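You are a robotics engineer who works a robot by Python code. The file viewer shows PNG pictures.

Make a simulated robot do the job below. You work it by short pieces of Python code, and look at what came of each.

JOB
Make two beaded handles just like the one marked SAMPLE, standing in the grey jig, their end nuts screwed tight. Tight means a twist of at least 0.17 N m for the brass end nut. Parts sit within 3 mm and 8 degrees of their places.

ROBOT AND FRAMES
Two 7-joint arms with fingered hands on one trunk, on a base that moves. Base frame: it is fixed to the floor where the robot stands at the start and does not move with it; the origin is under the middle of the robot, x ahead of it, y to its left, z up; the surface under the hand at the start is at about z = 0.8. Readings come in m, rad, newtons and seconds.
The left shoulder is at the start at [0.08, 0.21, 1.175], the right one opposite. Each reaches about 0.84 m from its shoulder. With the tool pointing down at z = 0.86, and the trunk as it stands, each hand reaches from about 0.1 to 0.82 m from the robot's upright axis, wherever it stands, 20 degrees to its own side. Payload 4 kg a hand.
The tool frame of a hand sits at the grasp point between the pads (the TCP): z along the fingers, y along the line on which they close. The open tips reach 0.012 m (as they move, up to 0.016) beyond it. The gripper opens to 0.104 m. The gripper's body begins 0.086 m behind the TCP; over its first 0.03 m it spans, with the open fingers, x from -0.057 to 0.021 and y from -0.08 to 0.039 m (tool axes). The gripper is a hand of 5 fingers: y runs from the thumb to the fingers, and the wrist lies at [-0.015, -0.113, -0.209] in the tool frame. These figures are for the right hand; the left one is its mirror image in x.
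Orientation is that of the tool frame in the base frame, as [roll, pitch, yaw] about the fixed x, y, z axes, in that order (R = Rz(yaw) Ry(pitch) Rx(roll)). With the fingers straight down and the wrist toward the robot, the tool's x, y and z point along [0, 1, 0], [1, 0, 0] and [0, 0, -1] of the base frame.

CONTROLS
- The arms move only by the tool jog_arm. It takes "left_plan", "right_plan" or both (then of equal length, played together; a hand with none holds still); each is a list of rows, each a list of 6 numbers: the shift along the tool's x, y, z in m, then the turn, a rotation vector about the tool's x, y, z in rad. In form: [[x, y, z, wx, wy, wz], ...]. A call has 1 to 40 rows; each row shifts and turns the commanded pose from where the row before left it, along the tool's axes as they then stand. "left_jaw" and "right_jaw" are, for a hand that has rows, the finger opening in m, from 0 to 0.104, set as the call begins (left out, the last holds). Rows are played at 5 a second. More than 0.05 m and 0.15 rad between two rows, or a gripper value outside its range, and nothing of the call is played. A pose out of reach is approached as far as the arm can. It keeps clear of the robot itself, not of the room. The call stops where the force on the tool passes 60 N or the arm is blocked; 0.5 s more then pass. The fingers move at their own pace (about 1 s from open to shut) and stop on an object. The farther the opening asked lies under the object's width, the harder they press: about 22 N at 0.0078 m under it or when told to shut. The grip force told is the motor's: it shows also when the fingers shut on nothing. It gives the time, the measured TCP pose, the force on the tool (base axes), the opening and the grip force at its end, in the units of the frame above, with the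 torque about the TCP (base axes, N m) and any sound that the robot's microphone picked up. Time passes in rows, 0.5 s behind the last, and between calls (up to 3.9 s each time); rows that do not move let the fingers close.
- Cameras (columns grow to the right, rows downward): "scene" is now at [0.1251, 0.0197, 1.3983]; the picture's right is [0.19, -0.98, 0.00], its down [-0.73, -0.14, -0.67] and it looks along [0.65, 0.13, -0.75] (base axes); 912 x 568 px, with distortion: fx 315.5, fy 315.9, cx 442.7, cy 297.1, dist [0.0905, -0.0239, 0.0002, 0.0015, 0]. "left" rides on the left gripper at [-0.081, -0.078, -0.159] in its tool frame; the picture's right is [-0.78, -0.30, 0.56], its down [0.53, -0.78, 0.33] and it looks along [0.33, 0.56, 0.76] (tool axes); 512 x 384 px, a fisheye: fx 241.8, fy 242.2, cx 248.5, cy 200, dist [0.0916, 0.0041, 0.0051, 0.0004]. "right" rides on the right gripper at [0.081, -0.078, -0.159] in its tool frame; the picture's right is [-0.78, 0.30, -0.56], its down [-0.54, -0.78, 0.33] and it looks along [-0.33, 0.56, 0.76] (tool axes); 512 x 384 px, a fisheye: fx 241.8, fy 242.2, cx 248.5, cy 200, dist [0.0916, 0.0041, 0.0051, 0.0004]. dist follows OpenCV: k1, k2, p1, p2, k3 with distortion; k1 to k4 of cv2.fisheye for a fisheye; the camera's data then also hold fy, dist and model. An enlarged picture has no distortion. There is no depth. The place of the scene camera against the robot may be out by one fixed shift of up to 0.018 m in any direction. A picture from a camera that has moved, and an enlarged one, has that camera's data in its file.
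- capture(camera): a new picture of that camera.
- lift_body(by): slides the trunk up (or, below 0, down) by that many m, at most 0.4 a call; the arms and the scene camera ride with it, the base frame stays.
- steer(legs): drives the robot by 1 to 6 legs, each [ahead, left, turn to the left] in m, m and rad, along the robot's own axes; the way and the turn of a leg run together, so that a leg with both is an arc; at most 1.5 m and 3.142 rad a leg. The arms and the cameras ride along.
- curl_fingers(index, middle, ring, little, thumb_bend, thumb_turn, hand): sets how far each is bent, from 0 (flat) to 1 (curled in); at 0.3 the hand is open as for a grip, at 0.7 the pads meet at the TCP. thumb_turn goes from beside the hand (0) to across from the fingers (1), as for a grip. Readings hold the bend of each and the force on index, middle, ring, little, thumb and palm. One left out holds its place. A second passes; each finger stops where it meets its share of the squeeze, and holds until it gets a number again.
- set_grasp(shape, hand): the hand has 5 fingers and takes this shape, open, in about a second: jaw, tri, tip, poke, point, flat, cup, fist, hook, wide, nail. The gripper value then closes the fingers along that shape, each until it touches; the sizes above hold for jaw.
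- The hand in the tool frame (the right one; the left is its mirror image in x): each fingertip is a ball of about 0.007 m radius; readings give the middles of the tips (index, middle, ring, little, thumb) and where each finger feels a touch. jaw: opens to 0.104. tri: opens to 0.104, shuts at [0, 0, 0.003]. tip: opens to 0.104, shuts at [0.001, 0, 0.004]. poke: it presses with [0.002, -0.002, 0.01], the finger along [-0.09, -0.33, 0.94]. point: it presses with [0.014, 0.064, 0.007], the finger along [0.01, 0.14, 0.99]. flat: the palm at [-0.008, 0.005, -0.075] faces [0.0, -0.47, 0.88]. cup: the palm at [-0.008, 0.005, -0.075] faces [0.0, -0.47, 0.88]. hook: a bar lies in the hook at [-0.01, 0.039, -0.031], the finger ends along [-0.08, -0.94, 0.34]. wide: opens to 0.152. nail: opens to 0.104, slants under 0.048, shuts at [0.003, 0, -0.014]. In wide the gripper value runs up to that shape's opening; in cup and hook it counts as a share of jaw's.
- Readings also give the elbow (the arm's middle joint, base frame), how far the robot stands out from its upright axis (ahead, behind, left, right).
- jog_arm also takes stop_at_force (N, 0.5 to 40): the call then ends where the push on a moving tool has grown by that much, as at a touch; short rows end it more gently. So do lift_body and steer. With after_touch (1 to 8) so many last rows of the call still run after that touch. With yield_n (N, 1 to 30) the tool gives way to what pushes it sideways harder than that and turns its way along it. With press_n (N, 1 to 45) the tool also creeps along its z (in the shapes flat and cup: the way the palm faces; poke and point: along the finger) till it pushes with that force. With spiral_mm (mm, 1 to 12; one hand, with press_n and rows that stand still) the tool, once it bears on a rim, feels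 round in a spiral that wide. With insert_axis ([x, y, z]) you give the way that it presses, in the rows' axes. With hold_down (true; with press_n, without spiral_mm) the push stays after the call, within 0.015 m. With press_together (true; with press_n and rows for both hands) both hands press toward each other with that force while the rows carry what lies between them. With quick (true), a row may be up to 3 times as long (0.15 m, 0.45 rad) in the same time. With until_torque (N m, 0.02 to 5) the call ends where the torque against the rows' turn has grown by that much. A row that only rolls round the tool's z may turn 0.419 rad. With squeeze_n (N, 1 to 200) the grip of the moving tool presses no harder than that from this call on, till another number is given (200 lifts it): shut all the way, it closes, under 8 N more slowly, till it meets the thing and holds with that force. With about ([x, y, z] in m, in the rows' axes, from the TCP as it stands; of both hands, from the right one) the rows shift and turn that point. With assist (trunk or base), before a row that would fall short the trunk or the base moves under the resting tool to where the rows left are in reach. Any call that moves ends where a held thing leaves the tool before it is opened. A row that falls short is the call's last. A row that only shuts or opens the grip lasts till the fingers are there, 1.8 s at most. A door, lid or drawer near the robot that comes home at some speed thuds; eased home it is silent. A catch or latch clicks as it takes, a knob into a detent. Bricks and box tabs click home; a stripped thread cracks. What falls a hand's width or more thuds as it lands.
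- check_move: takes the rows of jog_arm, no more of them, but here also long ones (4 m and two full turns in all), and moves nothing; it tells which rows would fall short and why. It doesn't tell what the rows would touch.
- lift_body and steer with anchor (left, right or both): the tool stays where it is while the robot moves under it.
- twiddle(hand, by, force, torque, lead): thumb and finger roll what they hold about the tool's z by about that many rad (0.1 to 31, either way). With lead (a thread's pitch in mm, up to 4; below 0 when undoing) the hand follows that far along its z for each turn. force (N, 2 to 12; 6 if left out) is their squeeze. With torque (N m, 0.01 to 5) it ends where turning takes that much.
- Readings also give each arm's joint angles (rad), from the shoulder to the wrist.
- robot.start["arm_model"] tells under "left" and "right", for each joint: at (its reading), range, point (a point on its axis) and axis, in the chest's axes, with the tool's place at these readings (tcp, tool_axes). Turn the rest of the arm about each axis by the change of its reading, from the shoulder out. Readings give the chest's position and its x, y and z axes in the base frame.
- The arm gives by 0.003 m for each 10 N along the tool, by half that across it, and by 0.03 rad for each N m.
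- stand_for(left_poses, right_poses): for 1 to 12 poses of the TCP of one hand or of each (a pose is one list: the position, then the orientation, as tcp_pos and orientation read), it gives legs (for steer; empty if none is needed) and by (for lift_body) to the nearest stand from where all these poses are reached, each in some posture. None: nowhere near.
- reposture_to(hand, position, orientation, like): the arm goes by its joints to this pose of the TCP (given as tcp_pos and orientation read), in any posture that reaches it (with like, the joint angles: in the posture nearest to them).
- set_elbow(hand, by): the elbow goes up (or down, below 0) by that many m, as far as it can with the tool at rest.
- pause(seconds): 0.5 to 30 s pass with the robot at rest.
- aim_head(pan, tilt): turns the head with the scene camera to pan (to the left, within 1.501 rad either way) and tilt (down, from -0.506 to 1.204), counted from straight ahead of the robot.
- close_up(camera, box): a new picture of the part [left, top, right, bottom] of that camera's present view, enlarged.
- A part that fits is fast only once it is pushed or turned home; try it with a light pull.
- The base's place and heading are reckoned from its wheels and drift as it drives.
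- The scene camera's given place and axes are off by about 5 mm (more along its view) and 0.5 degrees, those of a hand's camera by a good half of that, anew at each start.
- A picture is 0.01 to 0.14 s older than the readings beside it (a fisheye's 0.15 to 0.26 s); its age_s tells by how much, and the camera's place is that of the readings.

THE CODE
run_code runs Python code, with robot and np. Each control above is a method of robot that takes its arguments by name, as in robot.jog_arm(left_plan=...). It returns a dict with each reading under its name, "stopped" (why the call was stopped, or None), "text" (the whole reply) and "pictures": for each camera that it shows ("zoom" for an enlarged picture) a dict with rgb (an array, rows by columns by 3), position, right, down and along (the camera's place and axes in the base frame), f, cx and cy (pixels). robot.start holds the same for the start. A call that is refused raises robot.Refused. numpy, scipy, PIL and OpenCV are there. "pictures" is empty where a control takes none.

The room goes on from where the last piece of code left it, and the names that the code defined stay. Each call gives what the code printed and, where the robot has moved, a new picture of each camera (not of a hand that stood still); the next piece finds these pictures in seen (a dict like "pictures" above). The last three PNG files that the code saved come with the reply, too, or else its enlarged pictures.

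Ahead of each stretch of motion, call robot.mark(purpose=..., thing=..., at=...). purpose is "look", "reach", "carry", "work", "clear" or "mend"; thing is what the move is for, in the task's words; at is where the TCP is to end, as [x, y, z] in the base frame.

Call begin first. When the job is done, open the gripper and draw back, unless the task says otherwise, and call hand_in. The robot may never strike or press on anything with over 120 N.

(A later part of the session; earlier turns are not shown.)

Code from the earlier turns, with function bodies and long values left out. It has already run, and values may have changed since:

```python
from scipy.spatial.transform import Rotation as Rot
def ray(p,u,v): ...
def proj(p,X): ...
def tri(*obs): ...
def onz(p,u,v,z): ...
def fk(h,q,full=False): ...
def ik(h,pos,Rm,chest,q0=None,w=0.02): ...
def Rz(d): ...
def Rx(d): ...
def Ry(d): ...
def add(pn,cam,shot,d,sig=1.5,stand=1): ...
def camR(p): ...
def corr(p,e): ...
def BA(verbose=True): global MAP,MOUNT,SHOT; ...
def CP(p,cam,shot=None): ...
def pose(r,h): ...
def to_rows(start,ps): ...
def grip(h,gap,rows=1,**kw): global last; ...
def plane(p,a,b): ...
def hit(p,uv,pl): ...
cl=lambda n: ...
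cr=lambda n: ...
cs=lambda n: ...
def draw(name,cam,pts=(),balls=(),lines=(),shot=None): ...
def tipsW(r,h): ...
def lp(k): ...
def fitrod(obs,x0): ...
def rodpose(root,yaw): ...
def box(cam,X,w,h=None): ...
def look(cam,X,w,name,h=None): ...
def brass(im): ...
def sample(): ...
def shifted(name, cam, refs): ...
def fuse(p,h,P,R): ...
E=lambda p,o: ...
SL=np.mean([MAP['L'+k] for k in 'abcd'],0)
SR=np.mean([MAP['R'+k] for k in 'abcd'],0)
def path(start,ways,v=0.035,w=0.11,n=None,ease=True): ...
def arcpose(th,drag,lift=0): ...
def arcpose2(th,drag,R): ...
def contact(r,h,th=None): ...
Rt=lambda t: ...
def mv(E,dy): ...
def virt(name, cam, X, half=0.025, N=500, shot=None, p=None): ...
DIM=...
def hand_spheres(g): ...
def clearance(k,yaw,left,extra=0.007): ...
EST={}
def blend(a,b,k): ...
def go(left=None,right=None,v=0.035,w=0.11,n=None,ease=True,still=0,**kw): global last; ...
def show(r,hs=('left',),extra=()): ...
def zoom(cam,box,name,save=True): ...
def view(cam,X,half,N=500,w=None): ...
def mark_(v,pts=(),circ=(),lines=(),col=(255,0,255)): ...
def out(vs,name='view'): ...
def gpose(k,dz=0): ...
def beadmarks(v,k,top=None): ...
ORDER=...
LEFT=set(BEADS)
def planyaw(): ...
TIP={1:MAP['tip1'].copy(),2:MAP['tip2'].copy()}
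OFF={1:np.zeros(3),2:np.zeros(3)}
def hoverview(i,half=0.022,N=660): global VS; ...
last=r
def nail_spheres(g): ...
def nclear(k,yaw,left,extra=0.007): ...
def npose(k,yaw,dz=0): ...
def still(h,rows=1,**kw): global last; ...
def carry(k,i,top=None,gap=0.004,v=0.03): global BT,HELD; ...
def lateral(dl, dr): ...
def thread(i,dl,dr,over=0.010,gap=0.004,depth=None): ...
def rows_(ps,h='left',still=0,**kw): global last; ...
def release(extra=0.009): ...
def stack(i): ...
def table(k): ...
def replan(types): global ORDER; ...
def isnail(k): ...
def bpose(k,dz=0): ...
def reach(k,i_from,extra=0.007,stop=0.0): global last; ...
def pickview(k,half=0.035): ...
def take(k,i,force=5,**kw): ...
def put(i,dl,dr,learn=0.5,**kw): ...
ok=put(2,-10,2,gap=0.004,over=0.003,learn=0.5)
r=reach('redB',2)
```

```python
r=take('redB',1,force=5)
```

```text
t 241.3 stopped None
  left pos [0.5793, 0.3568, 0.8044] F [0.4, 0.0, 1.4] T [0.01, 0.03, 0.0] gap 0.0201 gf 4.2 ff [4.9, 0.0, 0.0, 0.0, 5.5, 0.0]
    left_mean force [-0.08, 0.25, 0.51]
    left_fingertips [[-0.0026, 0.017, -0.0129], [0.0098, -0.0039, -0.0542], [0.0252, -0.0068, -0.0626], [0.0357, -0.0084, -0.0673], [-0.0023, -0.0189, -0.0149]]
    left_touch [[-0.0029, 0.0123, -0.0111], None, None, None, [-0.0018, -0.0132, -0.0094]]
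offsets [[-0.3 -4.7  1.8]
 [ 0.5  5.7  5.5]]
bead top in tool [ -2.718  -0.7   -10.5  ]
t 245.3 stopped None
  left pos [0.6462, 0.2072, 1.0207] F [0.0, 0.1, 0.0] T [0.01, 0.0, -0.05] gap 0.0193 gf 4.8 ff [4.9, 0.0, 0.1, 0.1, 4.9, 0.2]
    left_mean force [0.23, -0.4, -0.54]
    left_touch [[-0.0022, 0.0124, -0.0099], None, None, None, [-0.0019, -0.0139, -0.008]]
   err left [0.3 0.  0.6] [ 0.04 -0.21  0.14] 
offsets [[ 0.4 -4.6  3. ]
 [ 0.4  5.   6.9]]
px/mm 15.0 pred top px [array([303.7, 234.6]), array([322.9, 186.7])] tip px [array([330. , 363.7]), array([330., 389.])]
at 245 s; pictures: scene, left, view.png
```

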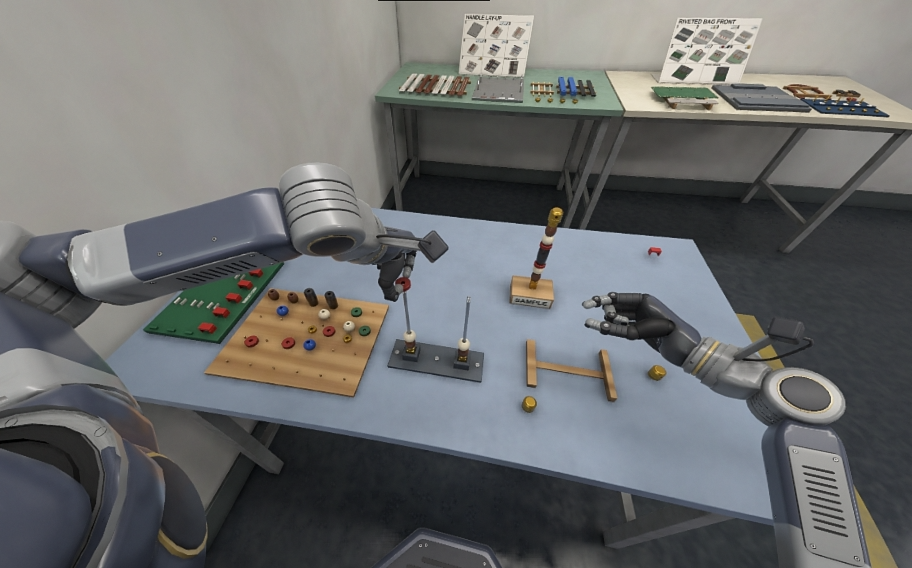

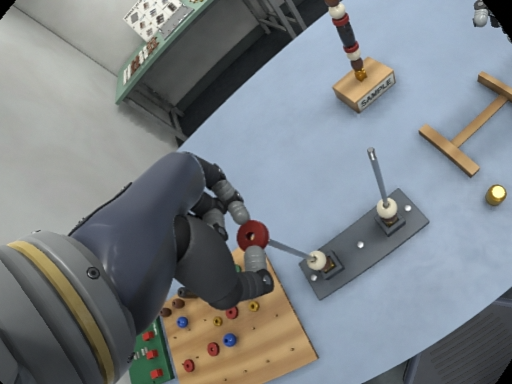

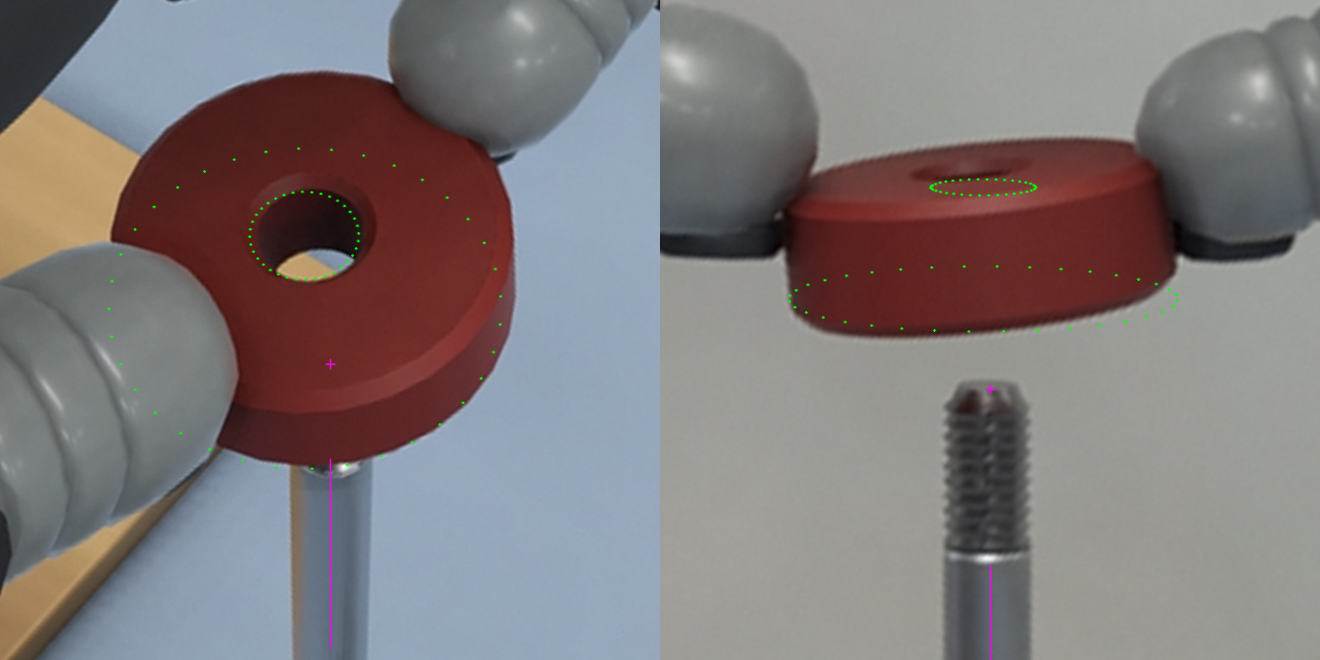

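```python
ok=put(1,-16,-6,gap=0.005,over=0.008,learn=0.5); print(ok)
```

```text
offset mm [-0.284   1.1519  0.    ]
t 247.0 stopped None
  left pos [0.6449, 0.2066, 0.9974] F [0.0, 0.1, 1.0] T [-0.02, 0.0, 0.01] gap 0.0193 gf 5.2 ff [4.9, 0.0, 0.0, 0.0, 5.0, 0.0]
    left_touch [[-0.0019, 0.0118, -0.0099], None, None, None, [-0.0016, -0.0151, -0.0082]]
   err [-1.4  0.6 -1.9] 
offsets [[ 0.7 -5.2  3. ]
 [ 0.7  3.8  6.7]]
t 248.5 stopped None
  left pos [0.6448, 0.2065, 0.9976] F [0.3, 0.5, 0.2] T [0.01, 0.01, -0.06] gap 0.0347 gf 0.0 ff [0.1, 0.1, 0.0, 0.0, 0.0, 0.0]
    left_mean force [0.06, 0.07, 0.13]
    left_fingertips [[-0.0016, 0.0237, -0.0144], [0.0085, -0.0041, -0.0471], [0.0249, -0.0064, -0.0565], [0.0355, -0.008, -0.0622], [-0.0023, -0.025, -0.0144]]
True
at 249 s; pictures: scene, left, threaded.png
```

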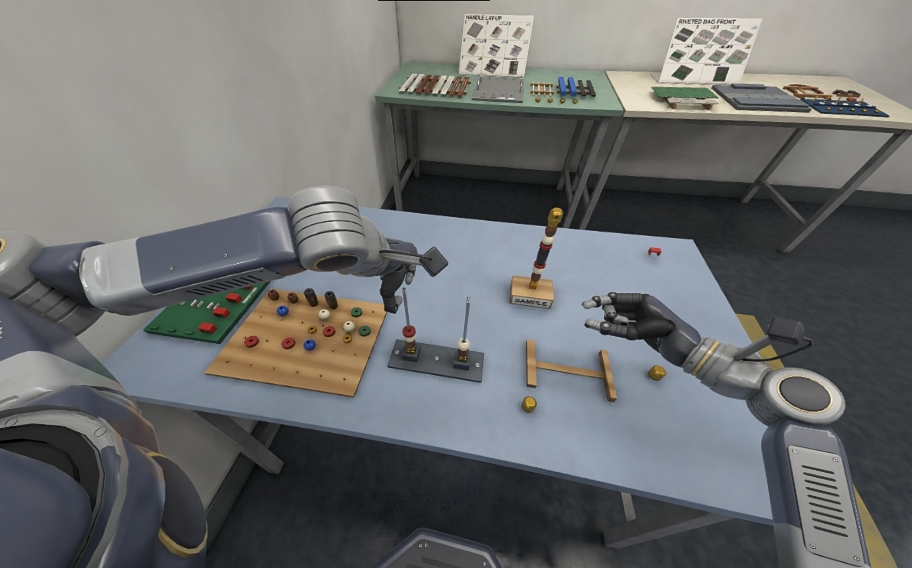

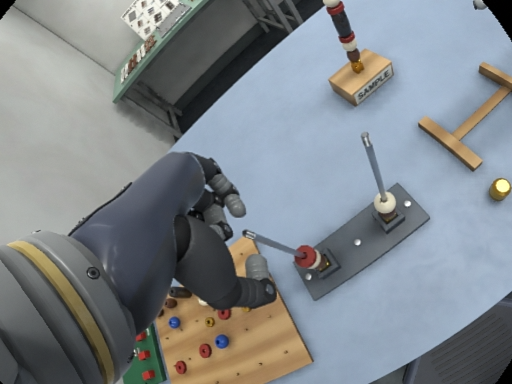

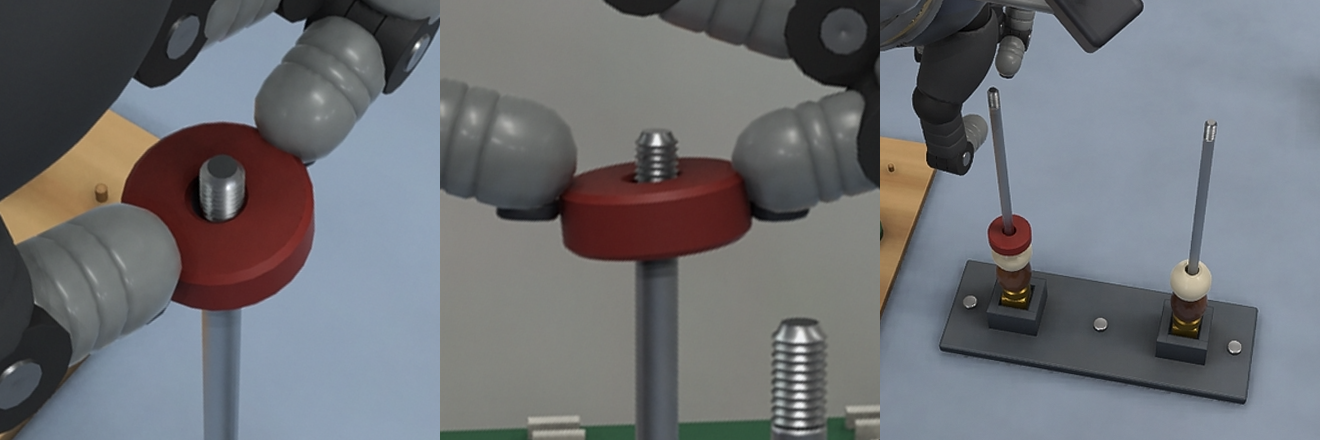

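```python
r=reach('redC',1); vs=pickview('redC')
```

```text
t 253.6 stopped None
  left pos [0.6171, 0.4743, 0.8046] F [0.0, 0.2, 0.3] T [0.02, 0.0, -0.04] gap 0.0347 gf 0.0 ff [0.0, 0.0, 0.0, 0.1, 0.1, 0.0]
   err left [-0.5 -0.   0.7] [-0.1  -0.25  0.27]
at 254 s; pictures: scene, left, view.png
```

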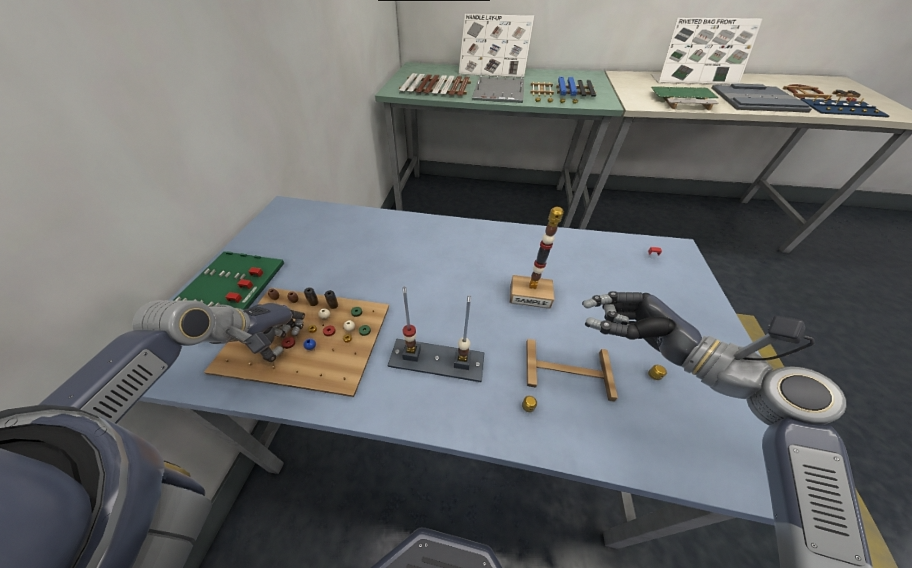

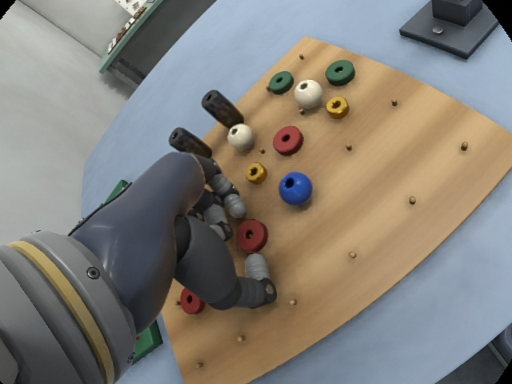

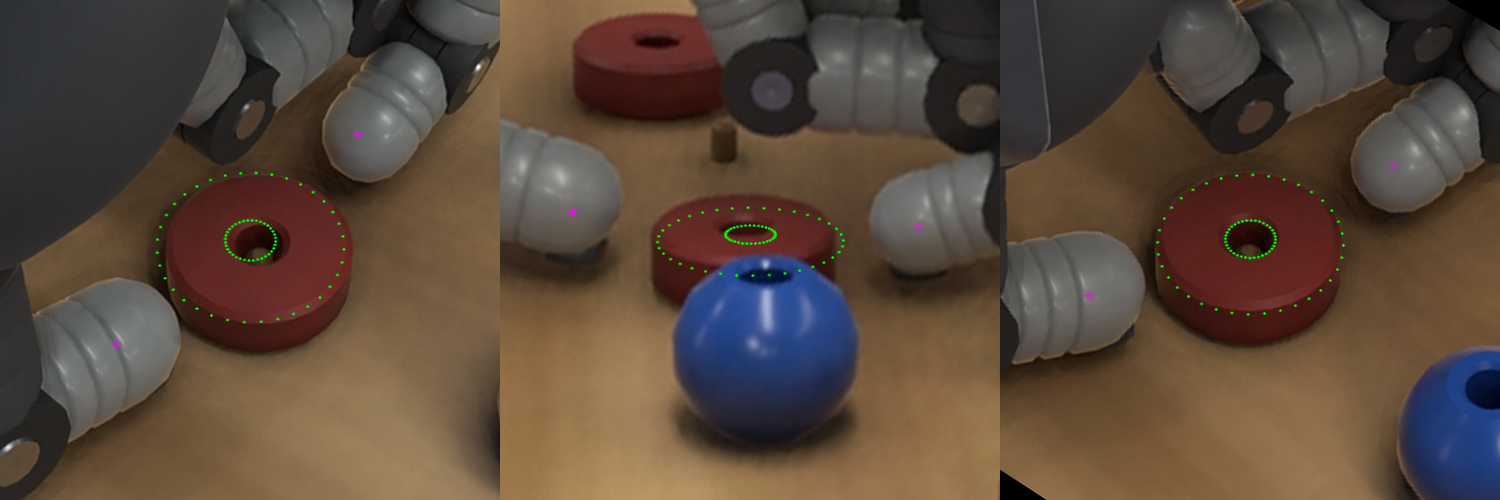

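```python
r=take('redC',2,force=5)
```

```text
t 255.1 stopped None
  left pos [0.6176, 0.4737, 0.8045] F [-0.1, 0.8, 2.3] T [-0.03, -0.01, 0.01] gap 0.0208 gf 5.2 ff [5.0, 0.1, 0.1, 0.0, 5.1, 0.0]
    left_mean force [0.12, 0.18, 0.5]
    left_fingertips [[-0.0022, 0.0167, -0.0132], [0.0087, -0.0044, -0.0527], [0.0253, -0.0066, -0.0613], [0.0363, -0.0064, -0.0681], [-0.0025, -0.0188, -0.0148]]
    left_touch [[-0.0017, 0.0117, -0.0094], None, None, None, [-0.0017, -0.013, -0.0091]]
offsets [[ 0.5 -5.   3.8]
 [ 0.8  5.8  5.7]]
bead top in tool [ -2.7329  -0.85   -10.5   ]
t 261.8 stopped None
  left pos [0.65, 0.0942, 1.0197] F [0.3, 0.0, -0.7] T [-0.01, 0.0, -0.01] gap 0.0199 gf 4.8 ff [5.4, 0.0, 0.1, 0.1, 5.6, 0.0]
    left_mean force [0.1, -0.01, 0.03]
    left_touch [[-0.0014, 0.0118, -0.0097], None, None, None, [-0.0005, -0.0135, -0.0081]]
   err left [ 0.5 -1.5  0. ] [0.25 0.19 0.08] 
offsets [[ 0.8 -4.9  3.5]
 [ 1.4  6.2  7.2]]
px/mm 15.0 pred top px [array([323.4, 244.2]), array([328.3, 193.1])] tip px [array([330. , 363.7]), array([330. , 388.3])]
at 262 s; pictures: scene, left, view.png
```

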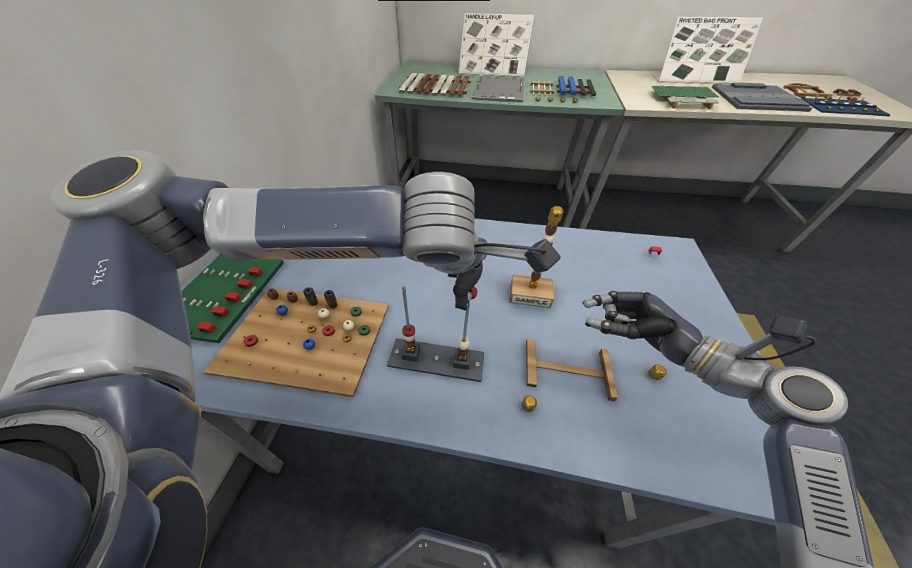

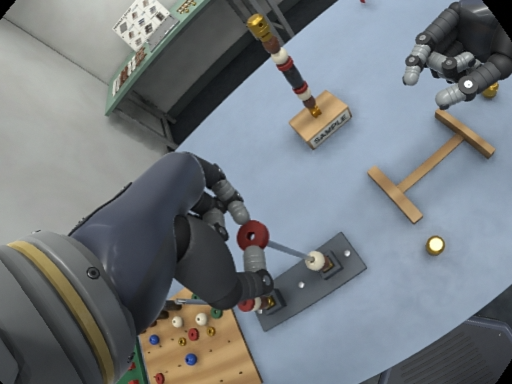

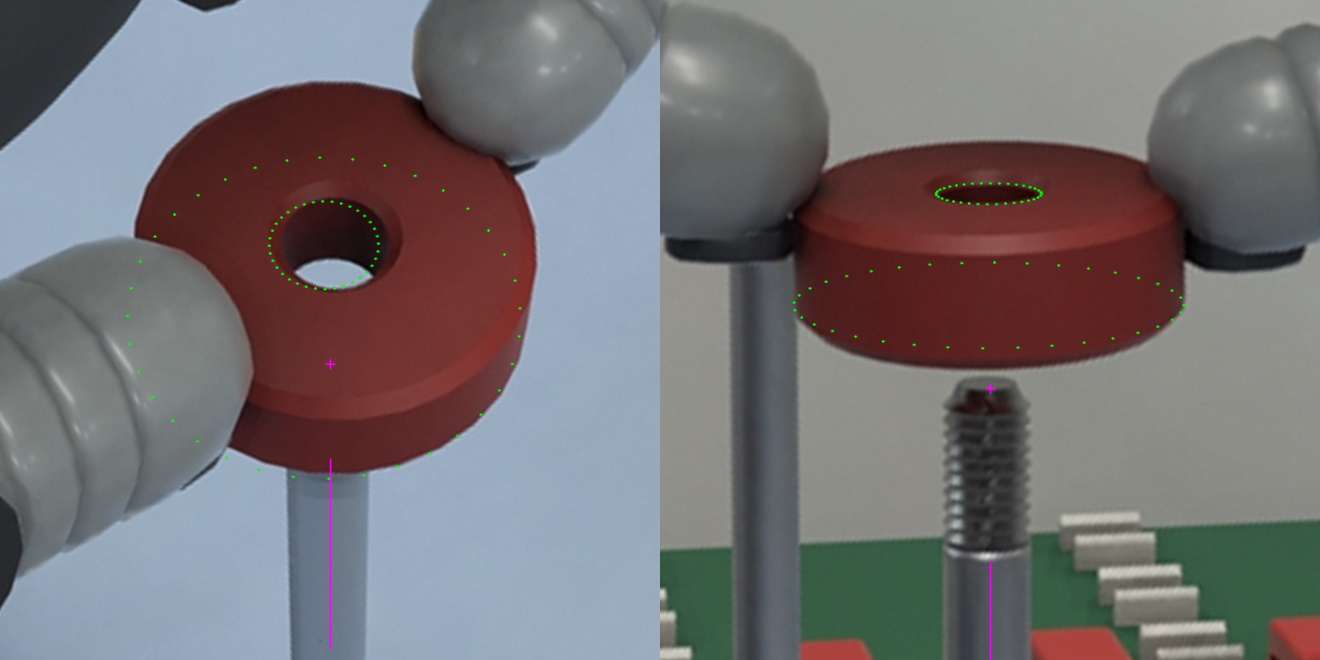

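```python
ok=put(2,7,3,gap=0.0045,over=0.008,learn=0.5); print(ok)
```

```text
offset mm [ 0.1291 -0.5042  0.    ]
t 263.4 stopped None
  left pos [0.6484, 0.0961, 0.9992] F [0.6, 0.2, 0.4] T [0.02, -0.02, 0.01] gap 0.0199 gf 5.2 ff [5.4, 0.1, 0.0, 0.0, 5.4, 0.0]
    left_touch [[-0.001, 0.0121, -0.0096], None, None, None, [-0.0007, -0.013, -0.0079]]
   err [-1.1  0.4  0. ] 
offsets [[ 1.2 -4.6  3.6]
 [ 1.2  6.7  7.4]]
t 264.7 stopped None
  left pos [0.6483, 0.0963, 0.9992] F [0.1, 0.0, -0.1] T [-0.01, -0.01, 0.03] gap 0.0351 gf 0.1 ff [0.0, 0.0, 0.0, 0.0, 0.1, 0.0]
    left_mean force [-0.06, -0.28, -0.01]
    left_fingertips [[-0.0028, 0.0245, -0.0133], [0.0095, -0.004, -0.0479], [0.0247, -0.0085, -0.0583], [0.0375, -0.0062, -0.0636], [-0.0024, -0.026, -0.0151]]
True
at 265 s; pictures: scene, left, threaded.png
```

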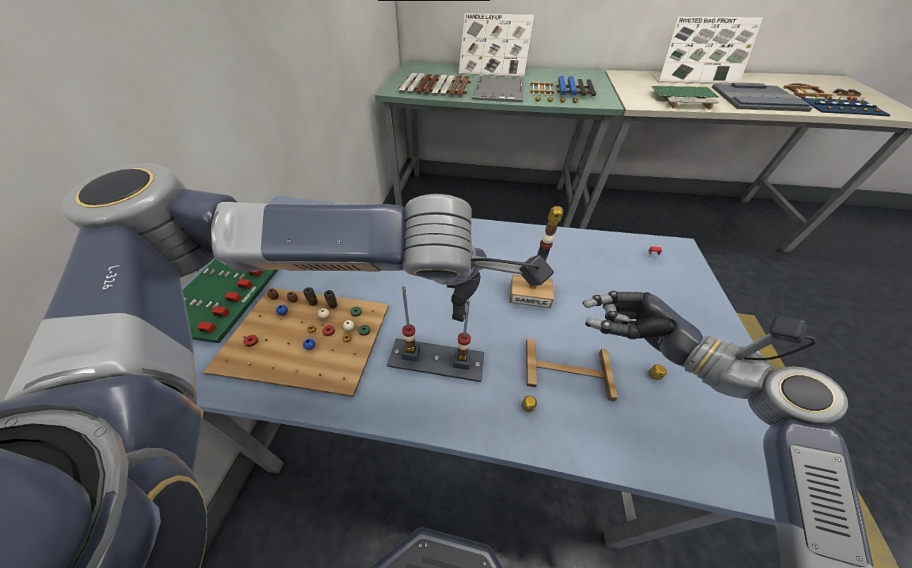

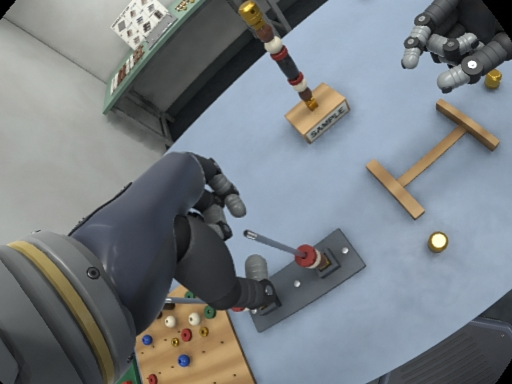

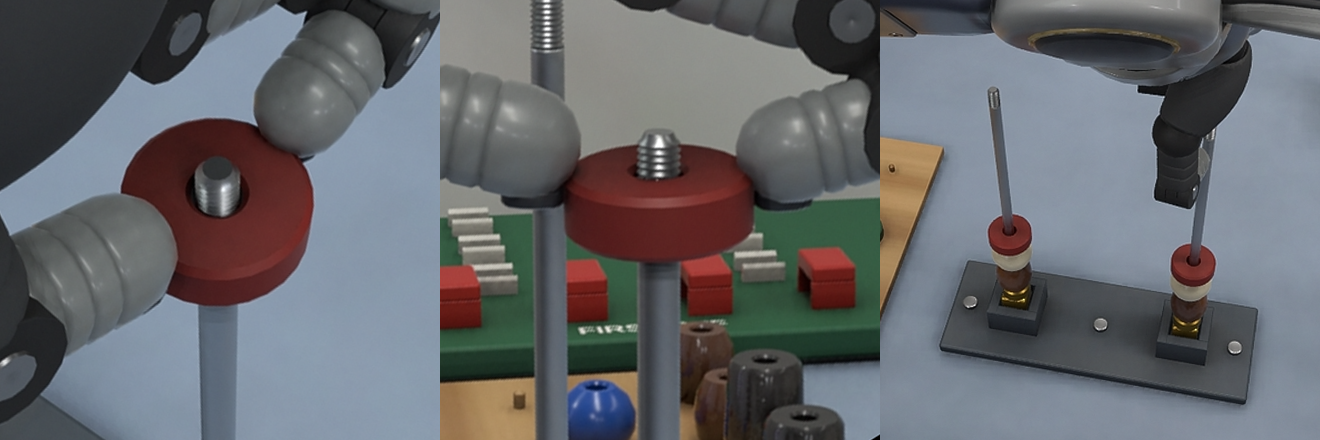

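```python
r=reach('black1',2); vs=pickview('black1',0.04)
```

```text
t 267.7 stopped None
  left pos [0.7058, 0.3858, 0.9701] F [-0.1, 0.0, -0.4] T [0.0, 0.02, 0.01] gap 0.0351 gf 0.1 ff [0.1, 0.0, 0.0, 0.0, 0.1, 0.0]
   err left [-1.1  0.2  0.1] [-0.21 -0.24 -0.12] 
t 272.8 stopped None
  left pos [0.7386, 0.4756, 0.8451] F [-0.4, 0.3, 0.5] T [-0.01, 0.05, -0.01] gap 0.0314 gf 0.2 ff [0.0, 0.0, 0.0, 0.0, 0.0, 0.1]
   err left [ 0.7 -0.4  0.6] [-0.15 -0.18 -0.07]
at 273 s; pictures: scene, left, view.png
```

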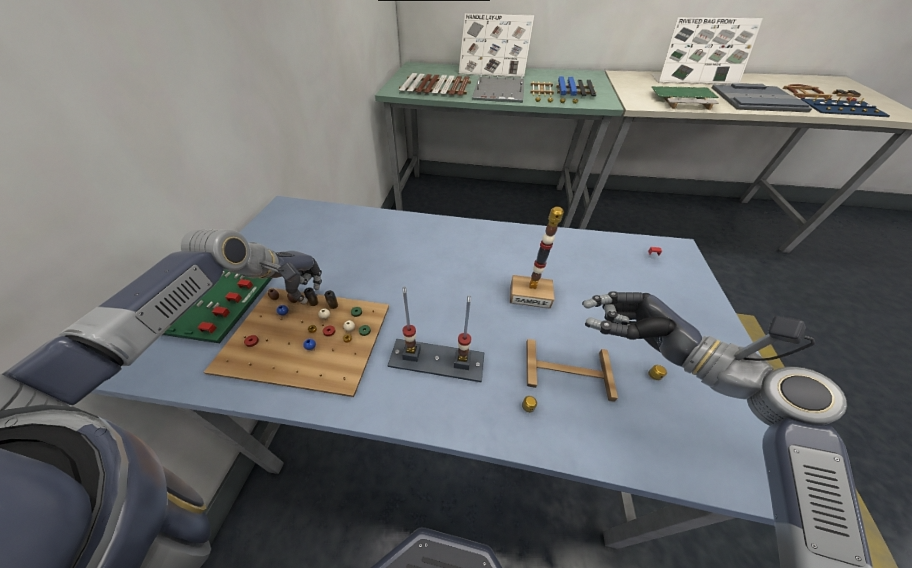

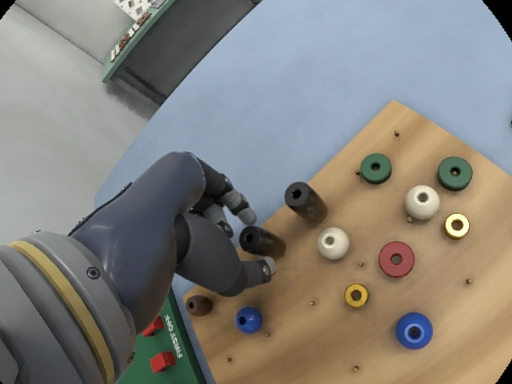

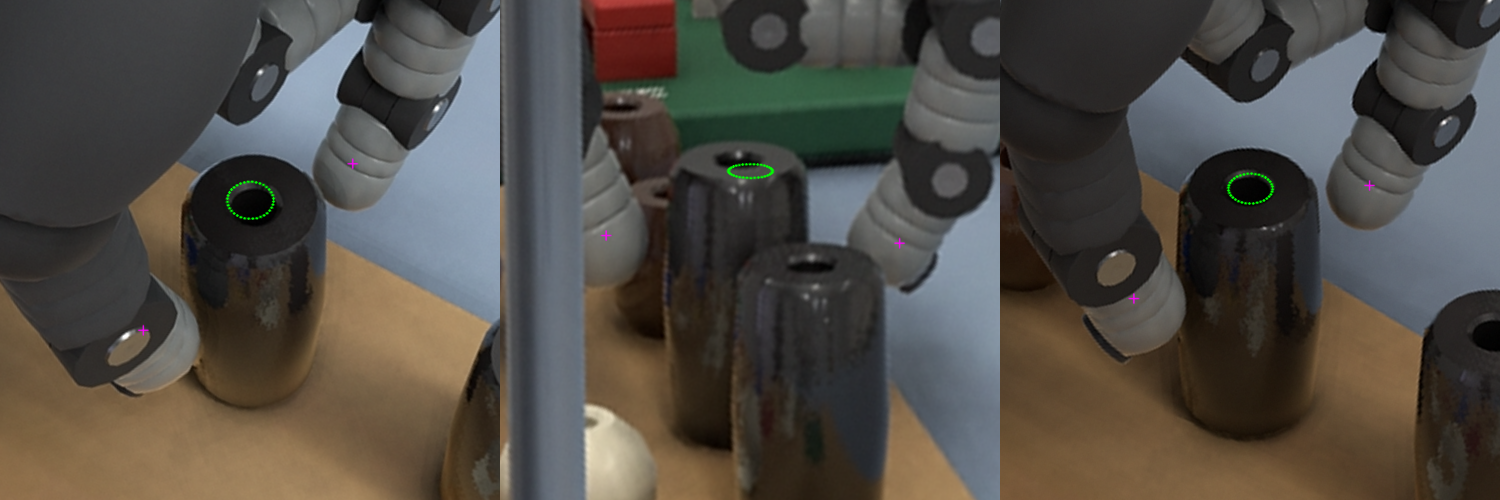

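```python
r=take('black1',1,force=7)
```

```text
t 274.3 stopped None
  left pos [0.7386, 0.4753, 0.8446] F [-0.3, 0.0, -0.7] T [0.02, -0.02, 0.01] gap 0.019 gf 7.1 ff [6.2, 0.0, 0.1, 0.1, 6.1, 0.0]
    left_mean force [-0.08, -0.28, -0.12]
    left_fingertips [[0.0005, 0.0174, 0.0043], [0.0079, -0.0037, -0.0528], [0.0251, -0.0068, -0.0613], [0.0366, -0.008, -0.0676], [-0.0004, -0.0157, 0.0026]]
    left_touch [[0.0, 0.0114, 0.0043], None, None, None, [-0.0001, -0.0106, 0.0027]]
offsets [[-0.5 -6.   0. ]
 [ 0.3  5.1  0.1]]
bead top in tool [ 0.0758  0.625  -8.9117]
t 279.1 stopped None
  left pos [0.6459, 0.2027, 1.0576] F [-0.3, 0.0, 0.3] T [0.01, 0.0, 0.01] gap 0.02 gf 7.4 ff [6.2, 0.1, 0.0, 0.0, 6.2, 0.1]
    left_mean force [-0.19, 0.03, -0.2]
    left_touch [[-0.0013, 0.0125, 0.0033], None, None, None, [-0.0011, -0.0109, 0.004]]
   err left [ 1.4 -1.2 -0.8] [ 0.11 -0.03 -0.09] 
offsets [[-0.5 -3.4 -0.3]
 [-0.5  6.1  0.6]]
px/mm 9.07840440165062 pred top px [array([323.8, 175.1]), array([331. ,  81.7])] tip px [array([330. , 429.8]), array([330. , 529.8])]
at 279 s; pictures: scene, left, view.png
```

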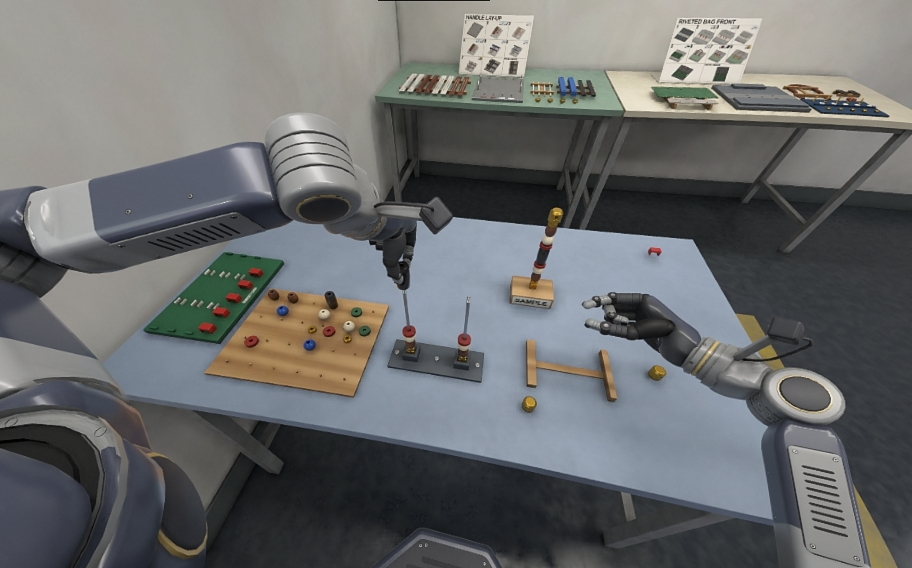

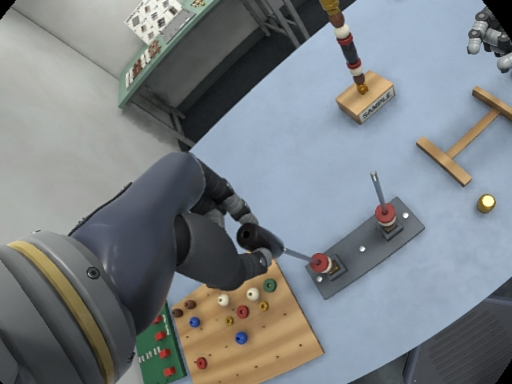

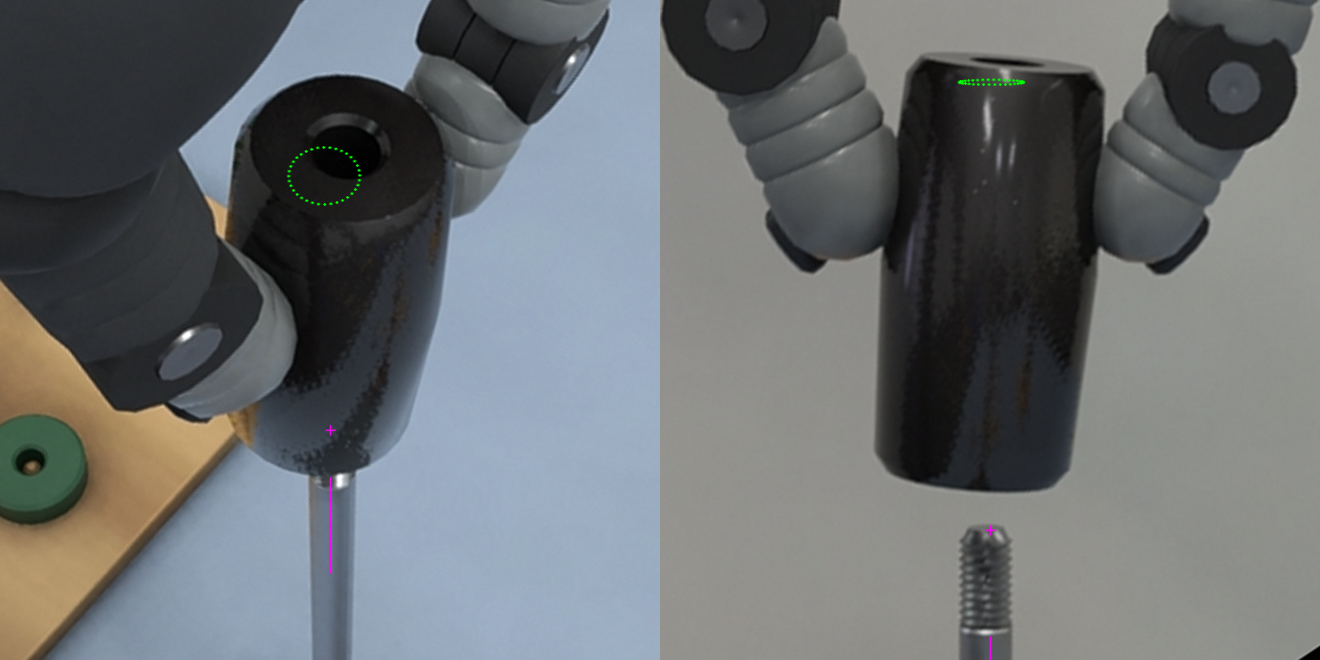

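```python
def put_long(i,bot,top,gap=0.004,depth=0.028,learn=0.3):
    ob=lateral(*bot); ot=lateral(*top); P,R=EST['left']; h=DIM[HELD[:3]][1]
    a=(ot-ob)+[0,0,h]; a/=np.linalg.norm(a); w=np.cross(a,[0,0,1.]); Q=Rot.from_rotvec(w).as_matrix()
    B=TIP[i]+ob+[0,0,gap]; print('tilt deg',np.degrees(w),'bottom off',ob*1000)
    OFF[i]=OFF[i]-learn*(0.7*ot+0.3*ob)
    def at(z): return (TIP[i]+[0,0,z]+Q@(P-B),Q@R)
    g0=last['left_finger_gap']
    ps=path((P,R),[at(gap-0.001)],n=2,ease=False)+[at(0.0),at(-0.004)]+path(at(-0.004),[at(-depth)],n=int(np.ceil((depth-0.004)/0.005)),ease=False)
    r=rows_(ps,stop_at_force=2.5); o2=contact(r,'left')
    ok=r['stopped'] is None and o2 is not None and abs(r['left_finger_gap']-g0)<0.002
    a=[view(c,TIP[i]-[0,0,0.005],0.04,440) for c in ('left','right')]
    return ok,a
ok,a=put_long(1,(-9,-14),(13,20),gap=0.0045,depth=0.028); print(ok); out(a,'threaded')
```

```text
tilt deg [-0.4435 -4.7994  0.    ] bottom off [-1.5483  0.133   0.    ]
t 281.3 stopped None
  left pos [0.6428, 0.2044, 1.0251] F [-0.9, 0.0, -0.4] T [0.02, 0.0, 0.01] gap 0.02 gf 7.3 ff [6.2, 0.0, 0.1, 0.0, 6.2, 0.0]
    left_touch [[-0.0013, 0.0119, 0.004], None, None, None, [-0.0006, -0.0109, 0.0038]]
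   err [-0.6  0.7 -0.5] 
offsets [[-0.5 -4.   0.4]
 [ 0.   6.1  0.4]]
True
at 281 s; pictures: scene, left, threaded.png
```

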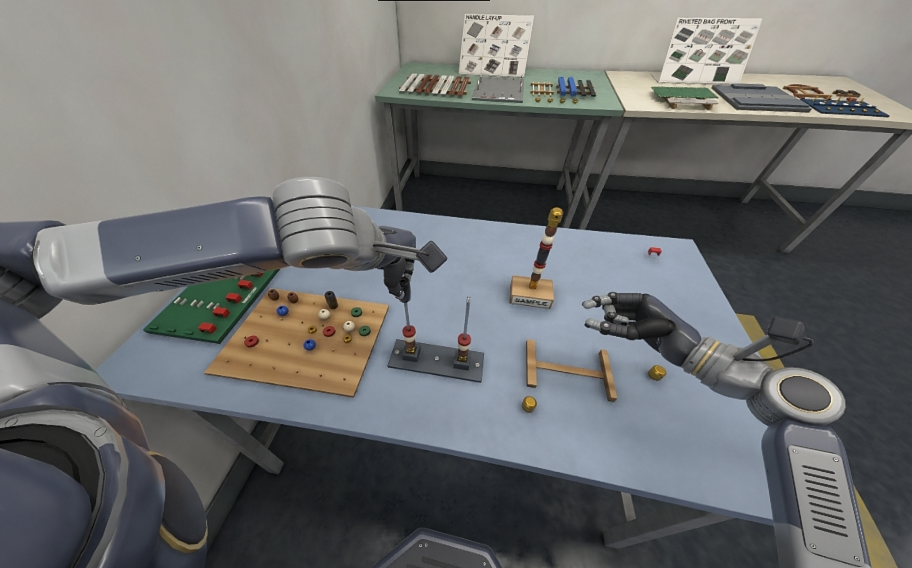

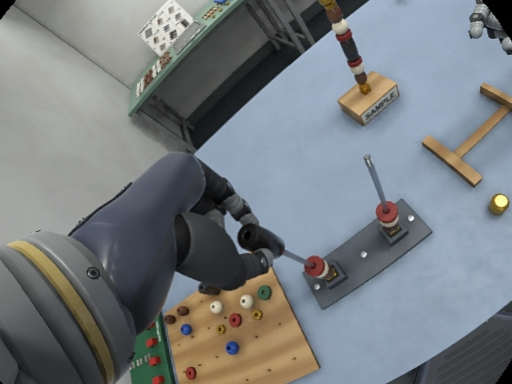

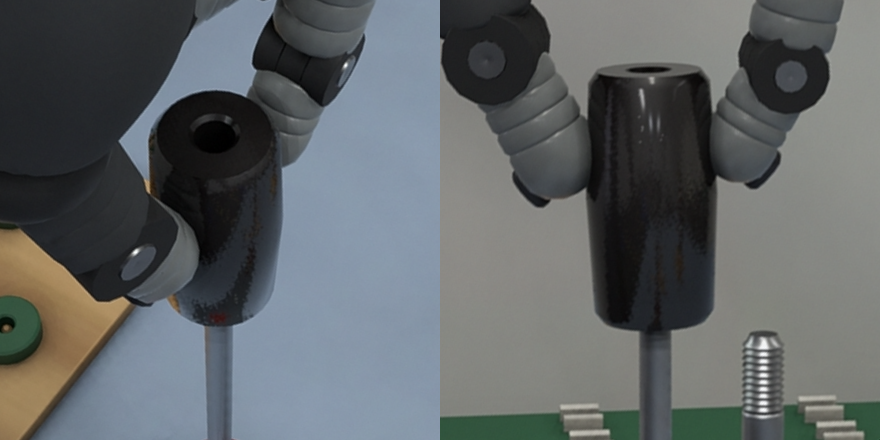

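```python
release(0.007); s=view('scene',(SL+SR)/2+[0,0,0.095],0.125,500)
r=reach('black2',1); vs=pickview('black2',0.04); out(vs[:2]+[s])
```

```text
t 282.8 stopped None
  left pos [0.6428, 0.2042, 1.0252] F [0.8, -0.3, -1.2] T [0.02, 0.05, 0.01] gap 0.031 gf 0.1 ff [0.1, 0.0, 0.0, 0.1, 0.0, 0.0]
    left_mean force [0.03, -0.06, 0.08]
    left_fingertips [[0.0003, 0.023, 0.0036], [0.009, -0.0042, -0.048], [0.0252, -0.0063, -0.0569], [0.0371, -0.0086, -0.0637], [-0.0005, -0.0237, 0.003]]
    heard thud
t 286.7 stopped None
  left pos [0.7399, 0.4267, 0.8425] F [-0.3, 0.2, -0.6] T [-0.01, 0.01, 0.0] gap 0.0312 gf 0.0 ff [0.0, 0.1, 0.0, 0.0, 0.0, 0.0]
   err left [ 0.7  0.9 -2. ] [-0.02 -0.03  0.13]
at 287 s; pictures: scene, left, view.png
```

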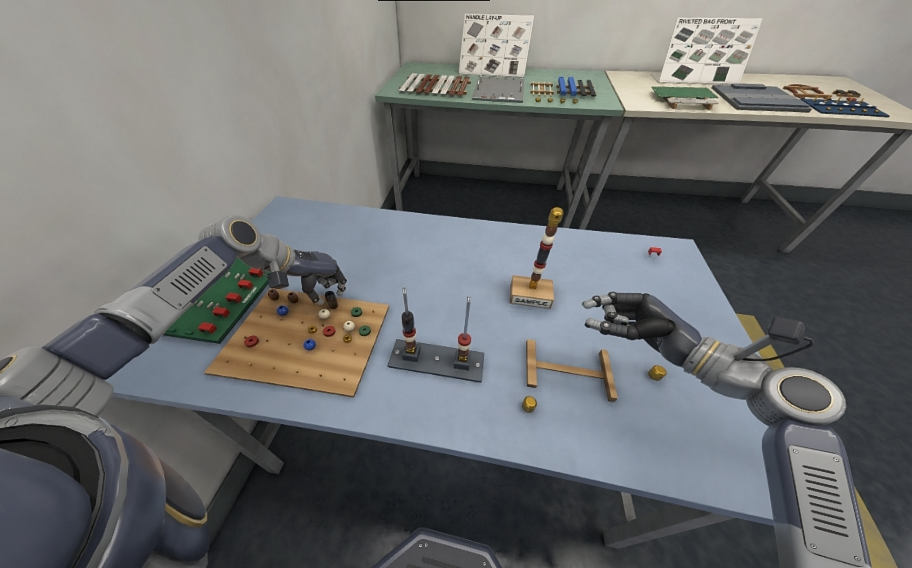

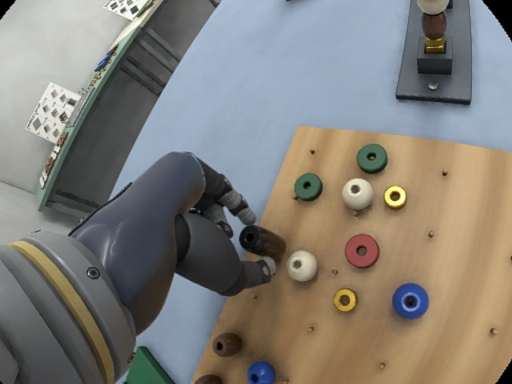

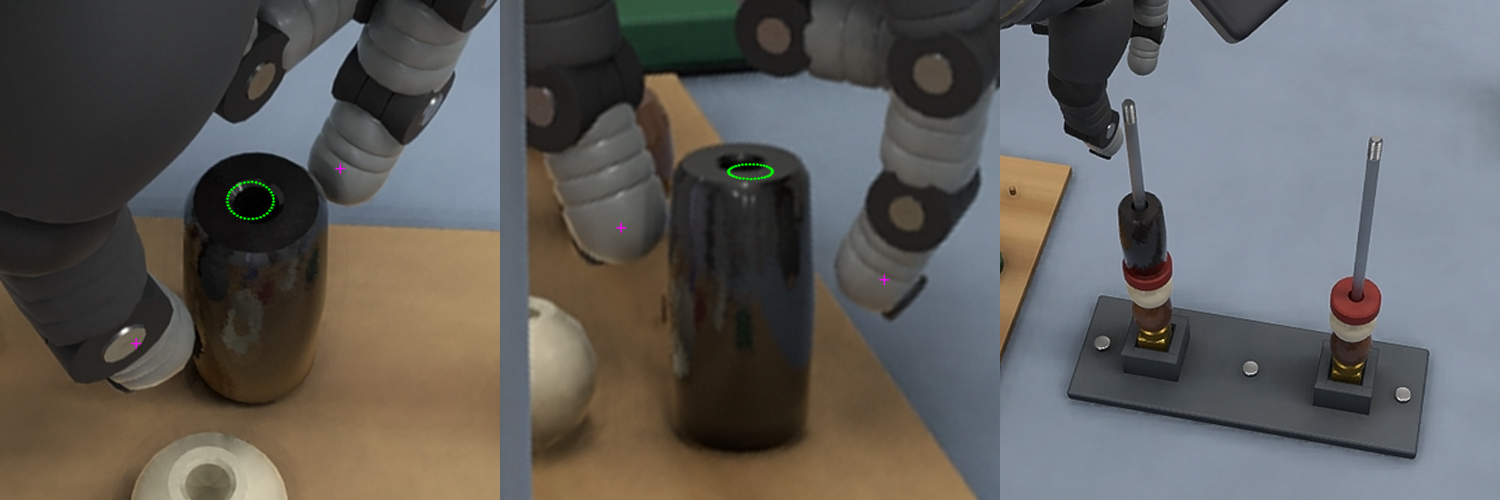

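```python
r=take('black2',2,force=7)
```

```text
t 288.2 stopped None
  left pos [0.7399, 0.4268, 0.8427] F [-0.3, 0.8, -0.4] T [0.02, -0.01, -0.01] gap 0.0193 gf 7.2 ff [6.8, 0.0, 0.1, 0.0, 6.6, 0.0]
    left_mean force [-0.12, 0.06, 0.03]
    left_fingertips [[-0.0009, 0.0152, 0.0032], [0.0096, -0.0029, -0.0526], [0.025, -0.0073, -0.0612], [0.0359, -0.0066, -0.067], [0.0008, -0.017, 0.0033]]
    left_touch [[-0.0008, 0.011, 0.0037], None, None, None, [-0.0012, -0.011, 0.0035]]
offsets [[ 0.1 -4.2  0.5]
 [-2.   6.   0.2]]
bead top in tool [-0.349  -0.45   -9.7211]
t 294.6 stopped None
  left pos [0.6487, 0.0937, 1.0573] F [0.1, -0.9, 1.0] T [-0.02, 0.0, -0.03] gap 0.0197 gf 6.8 ff [6.5, 0.0, 0.1, 0.0, 6.3, 0.0]
    left_mean force [-0.12, 0.23, 0.02]
    left_touch [[-0.0013, 0.0122, 0.0041], None, None, None, [-0.0017, -0.0109, 0.0035]]
   err left [-0.1  0.1  0.2] [ 0.13  0.19 -0.26] 
offsets [[-0.4 -3.   0.9]
 [-0.2  5.   0.9]]
px/mm 9.07840440165062 pred top px [array([318.2, 175.6]), array([325.7,  78.9])] tip px [array([330. , 429.3]), array([330. , 527.6])]
at 295 s; pictures: scene, left, view.png
```

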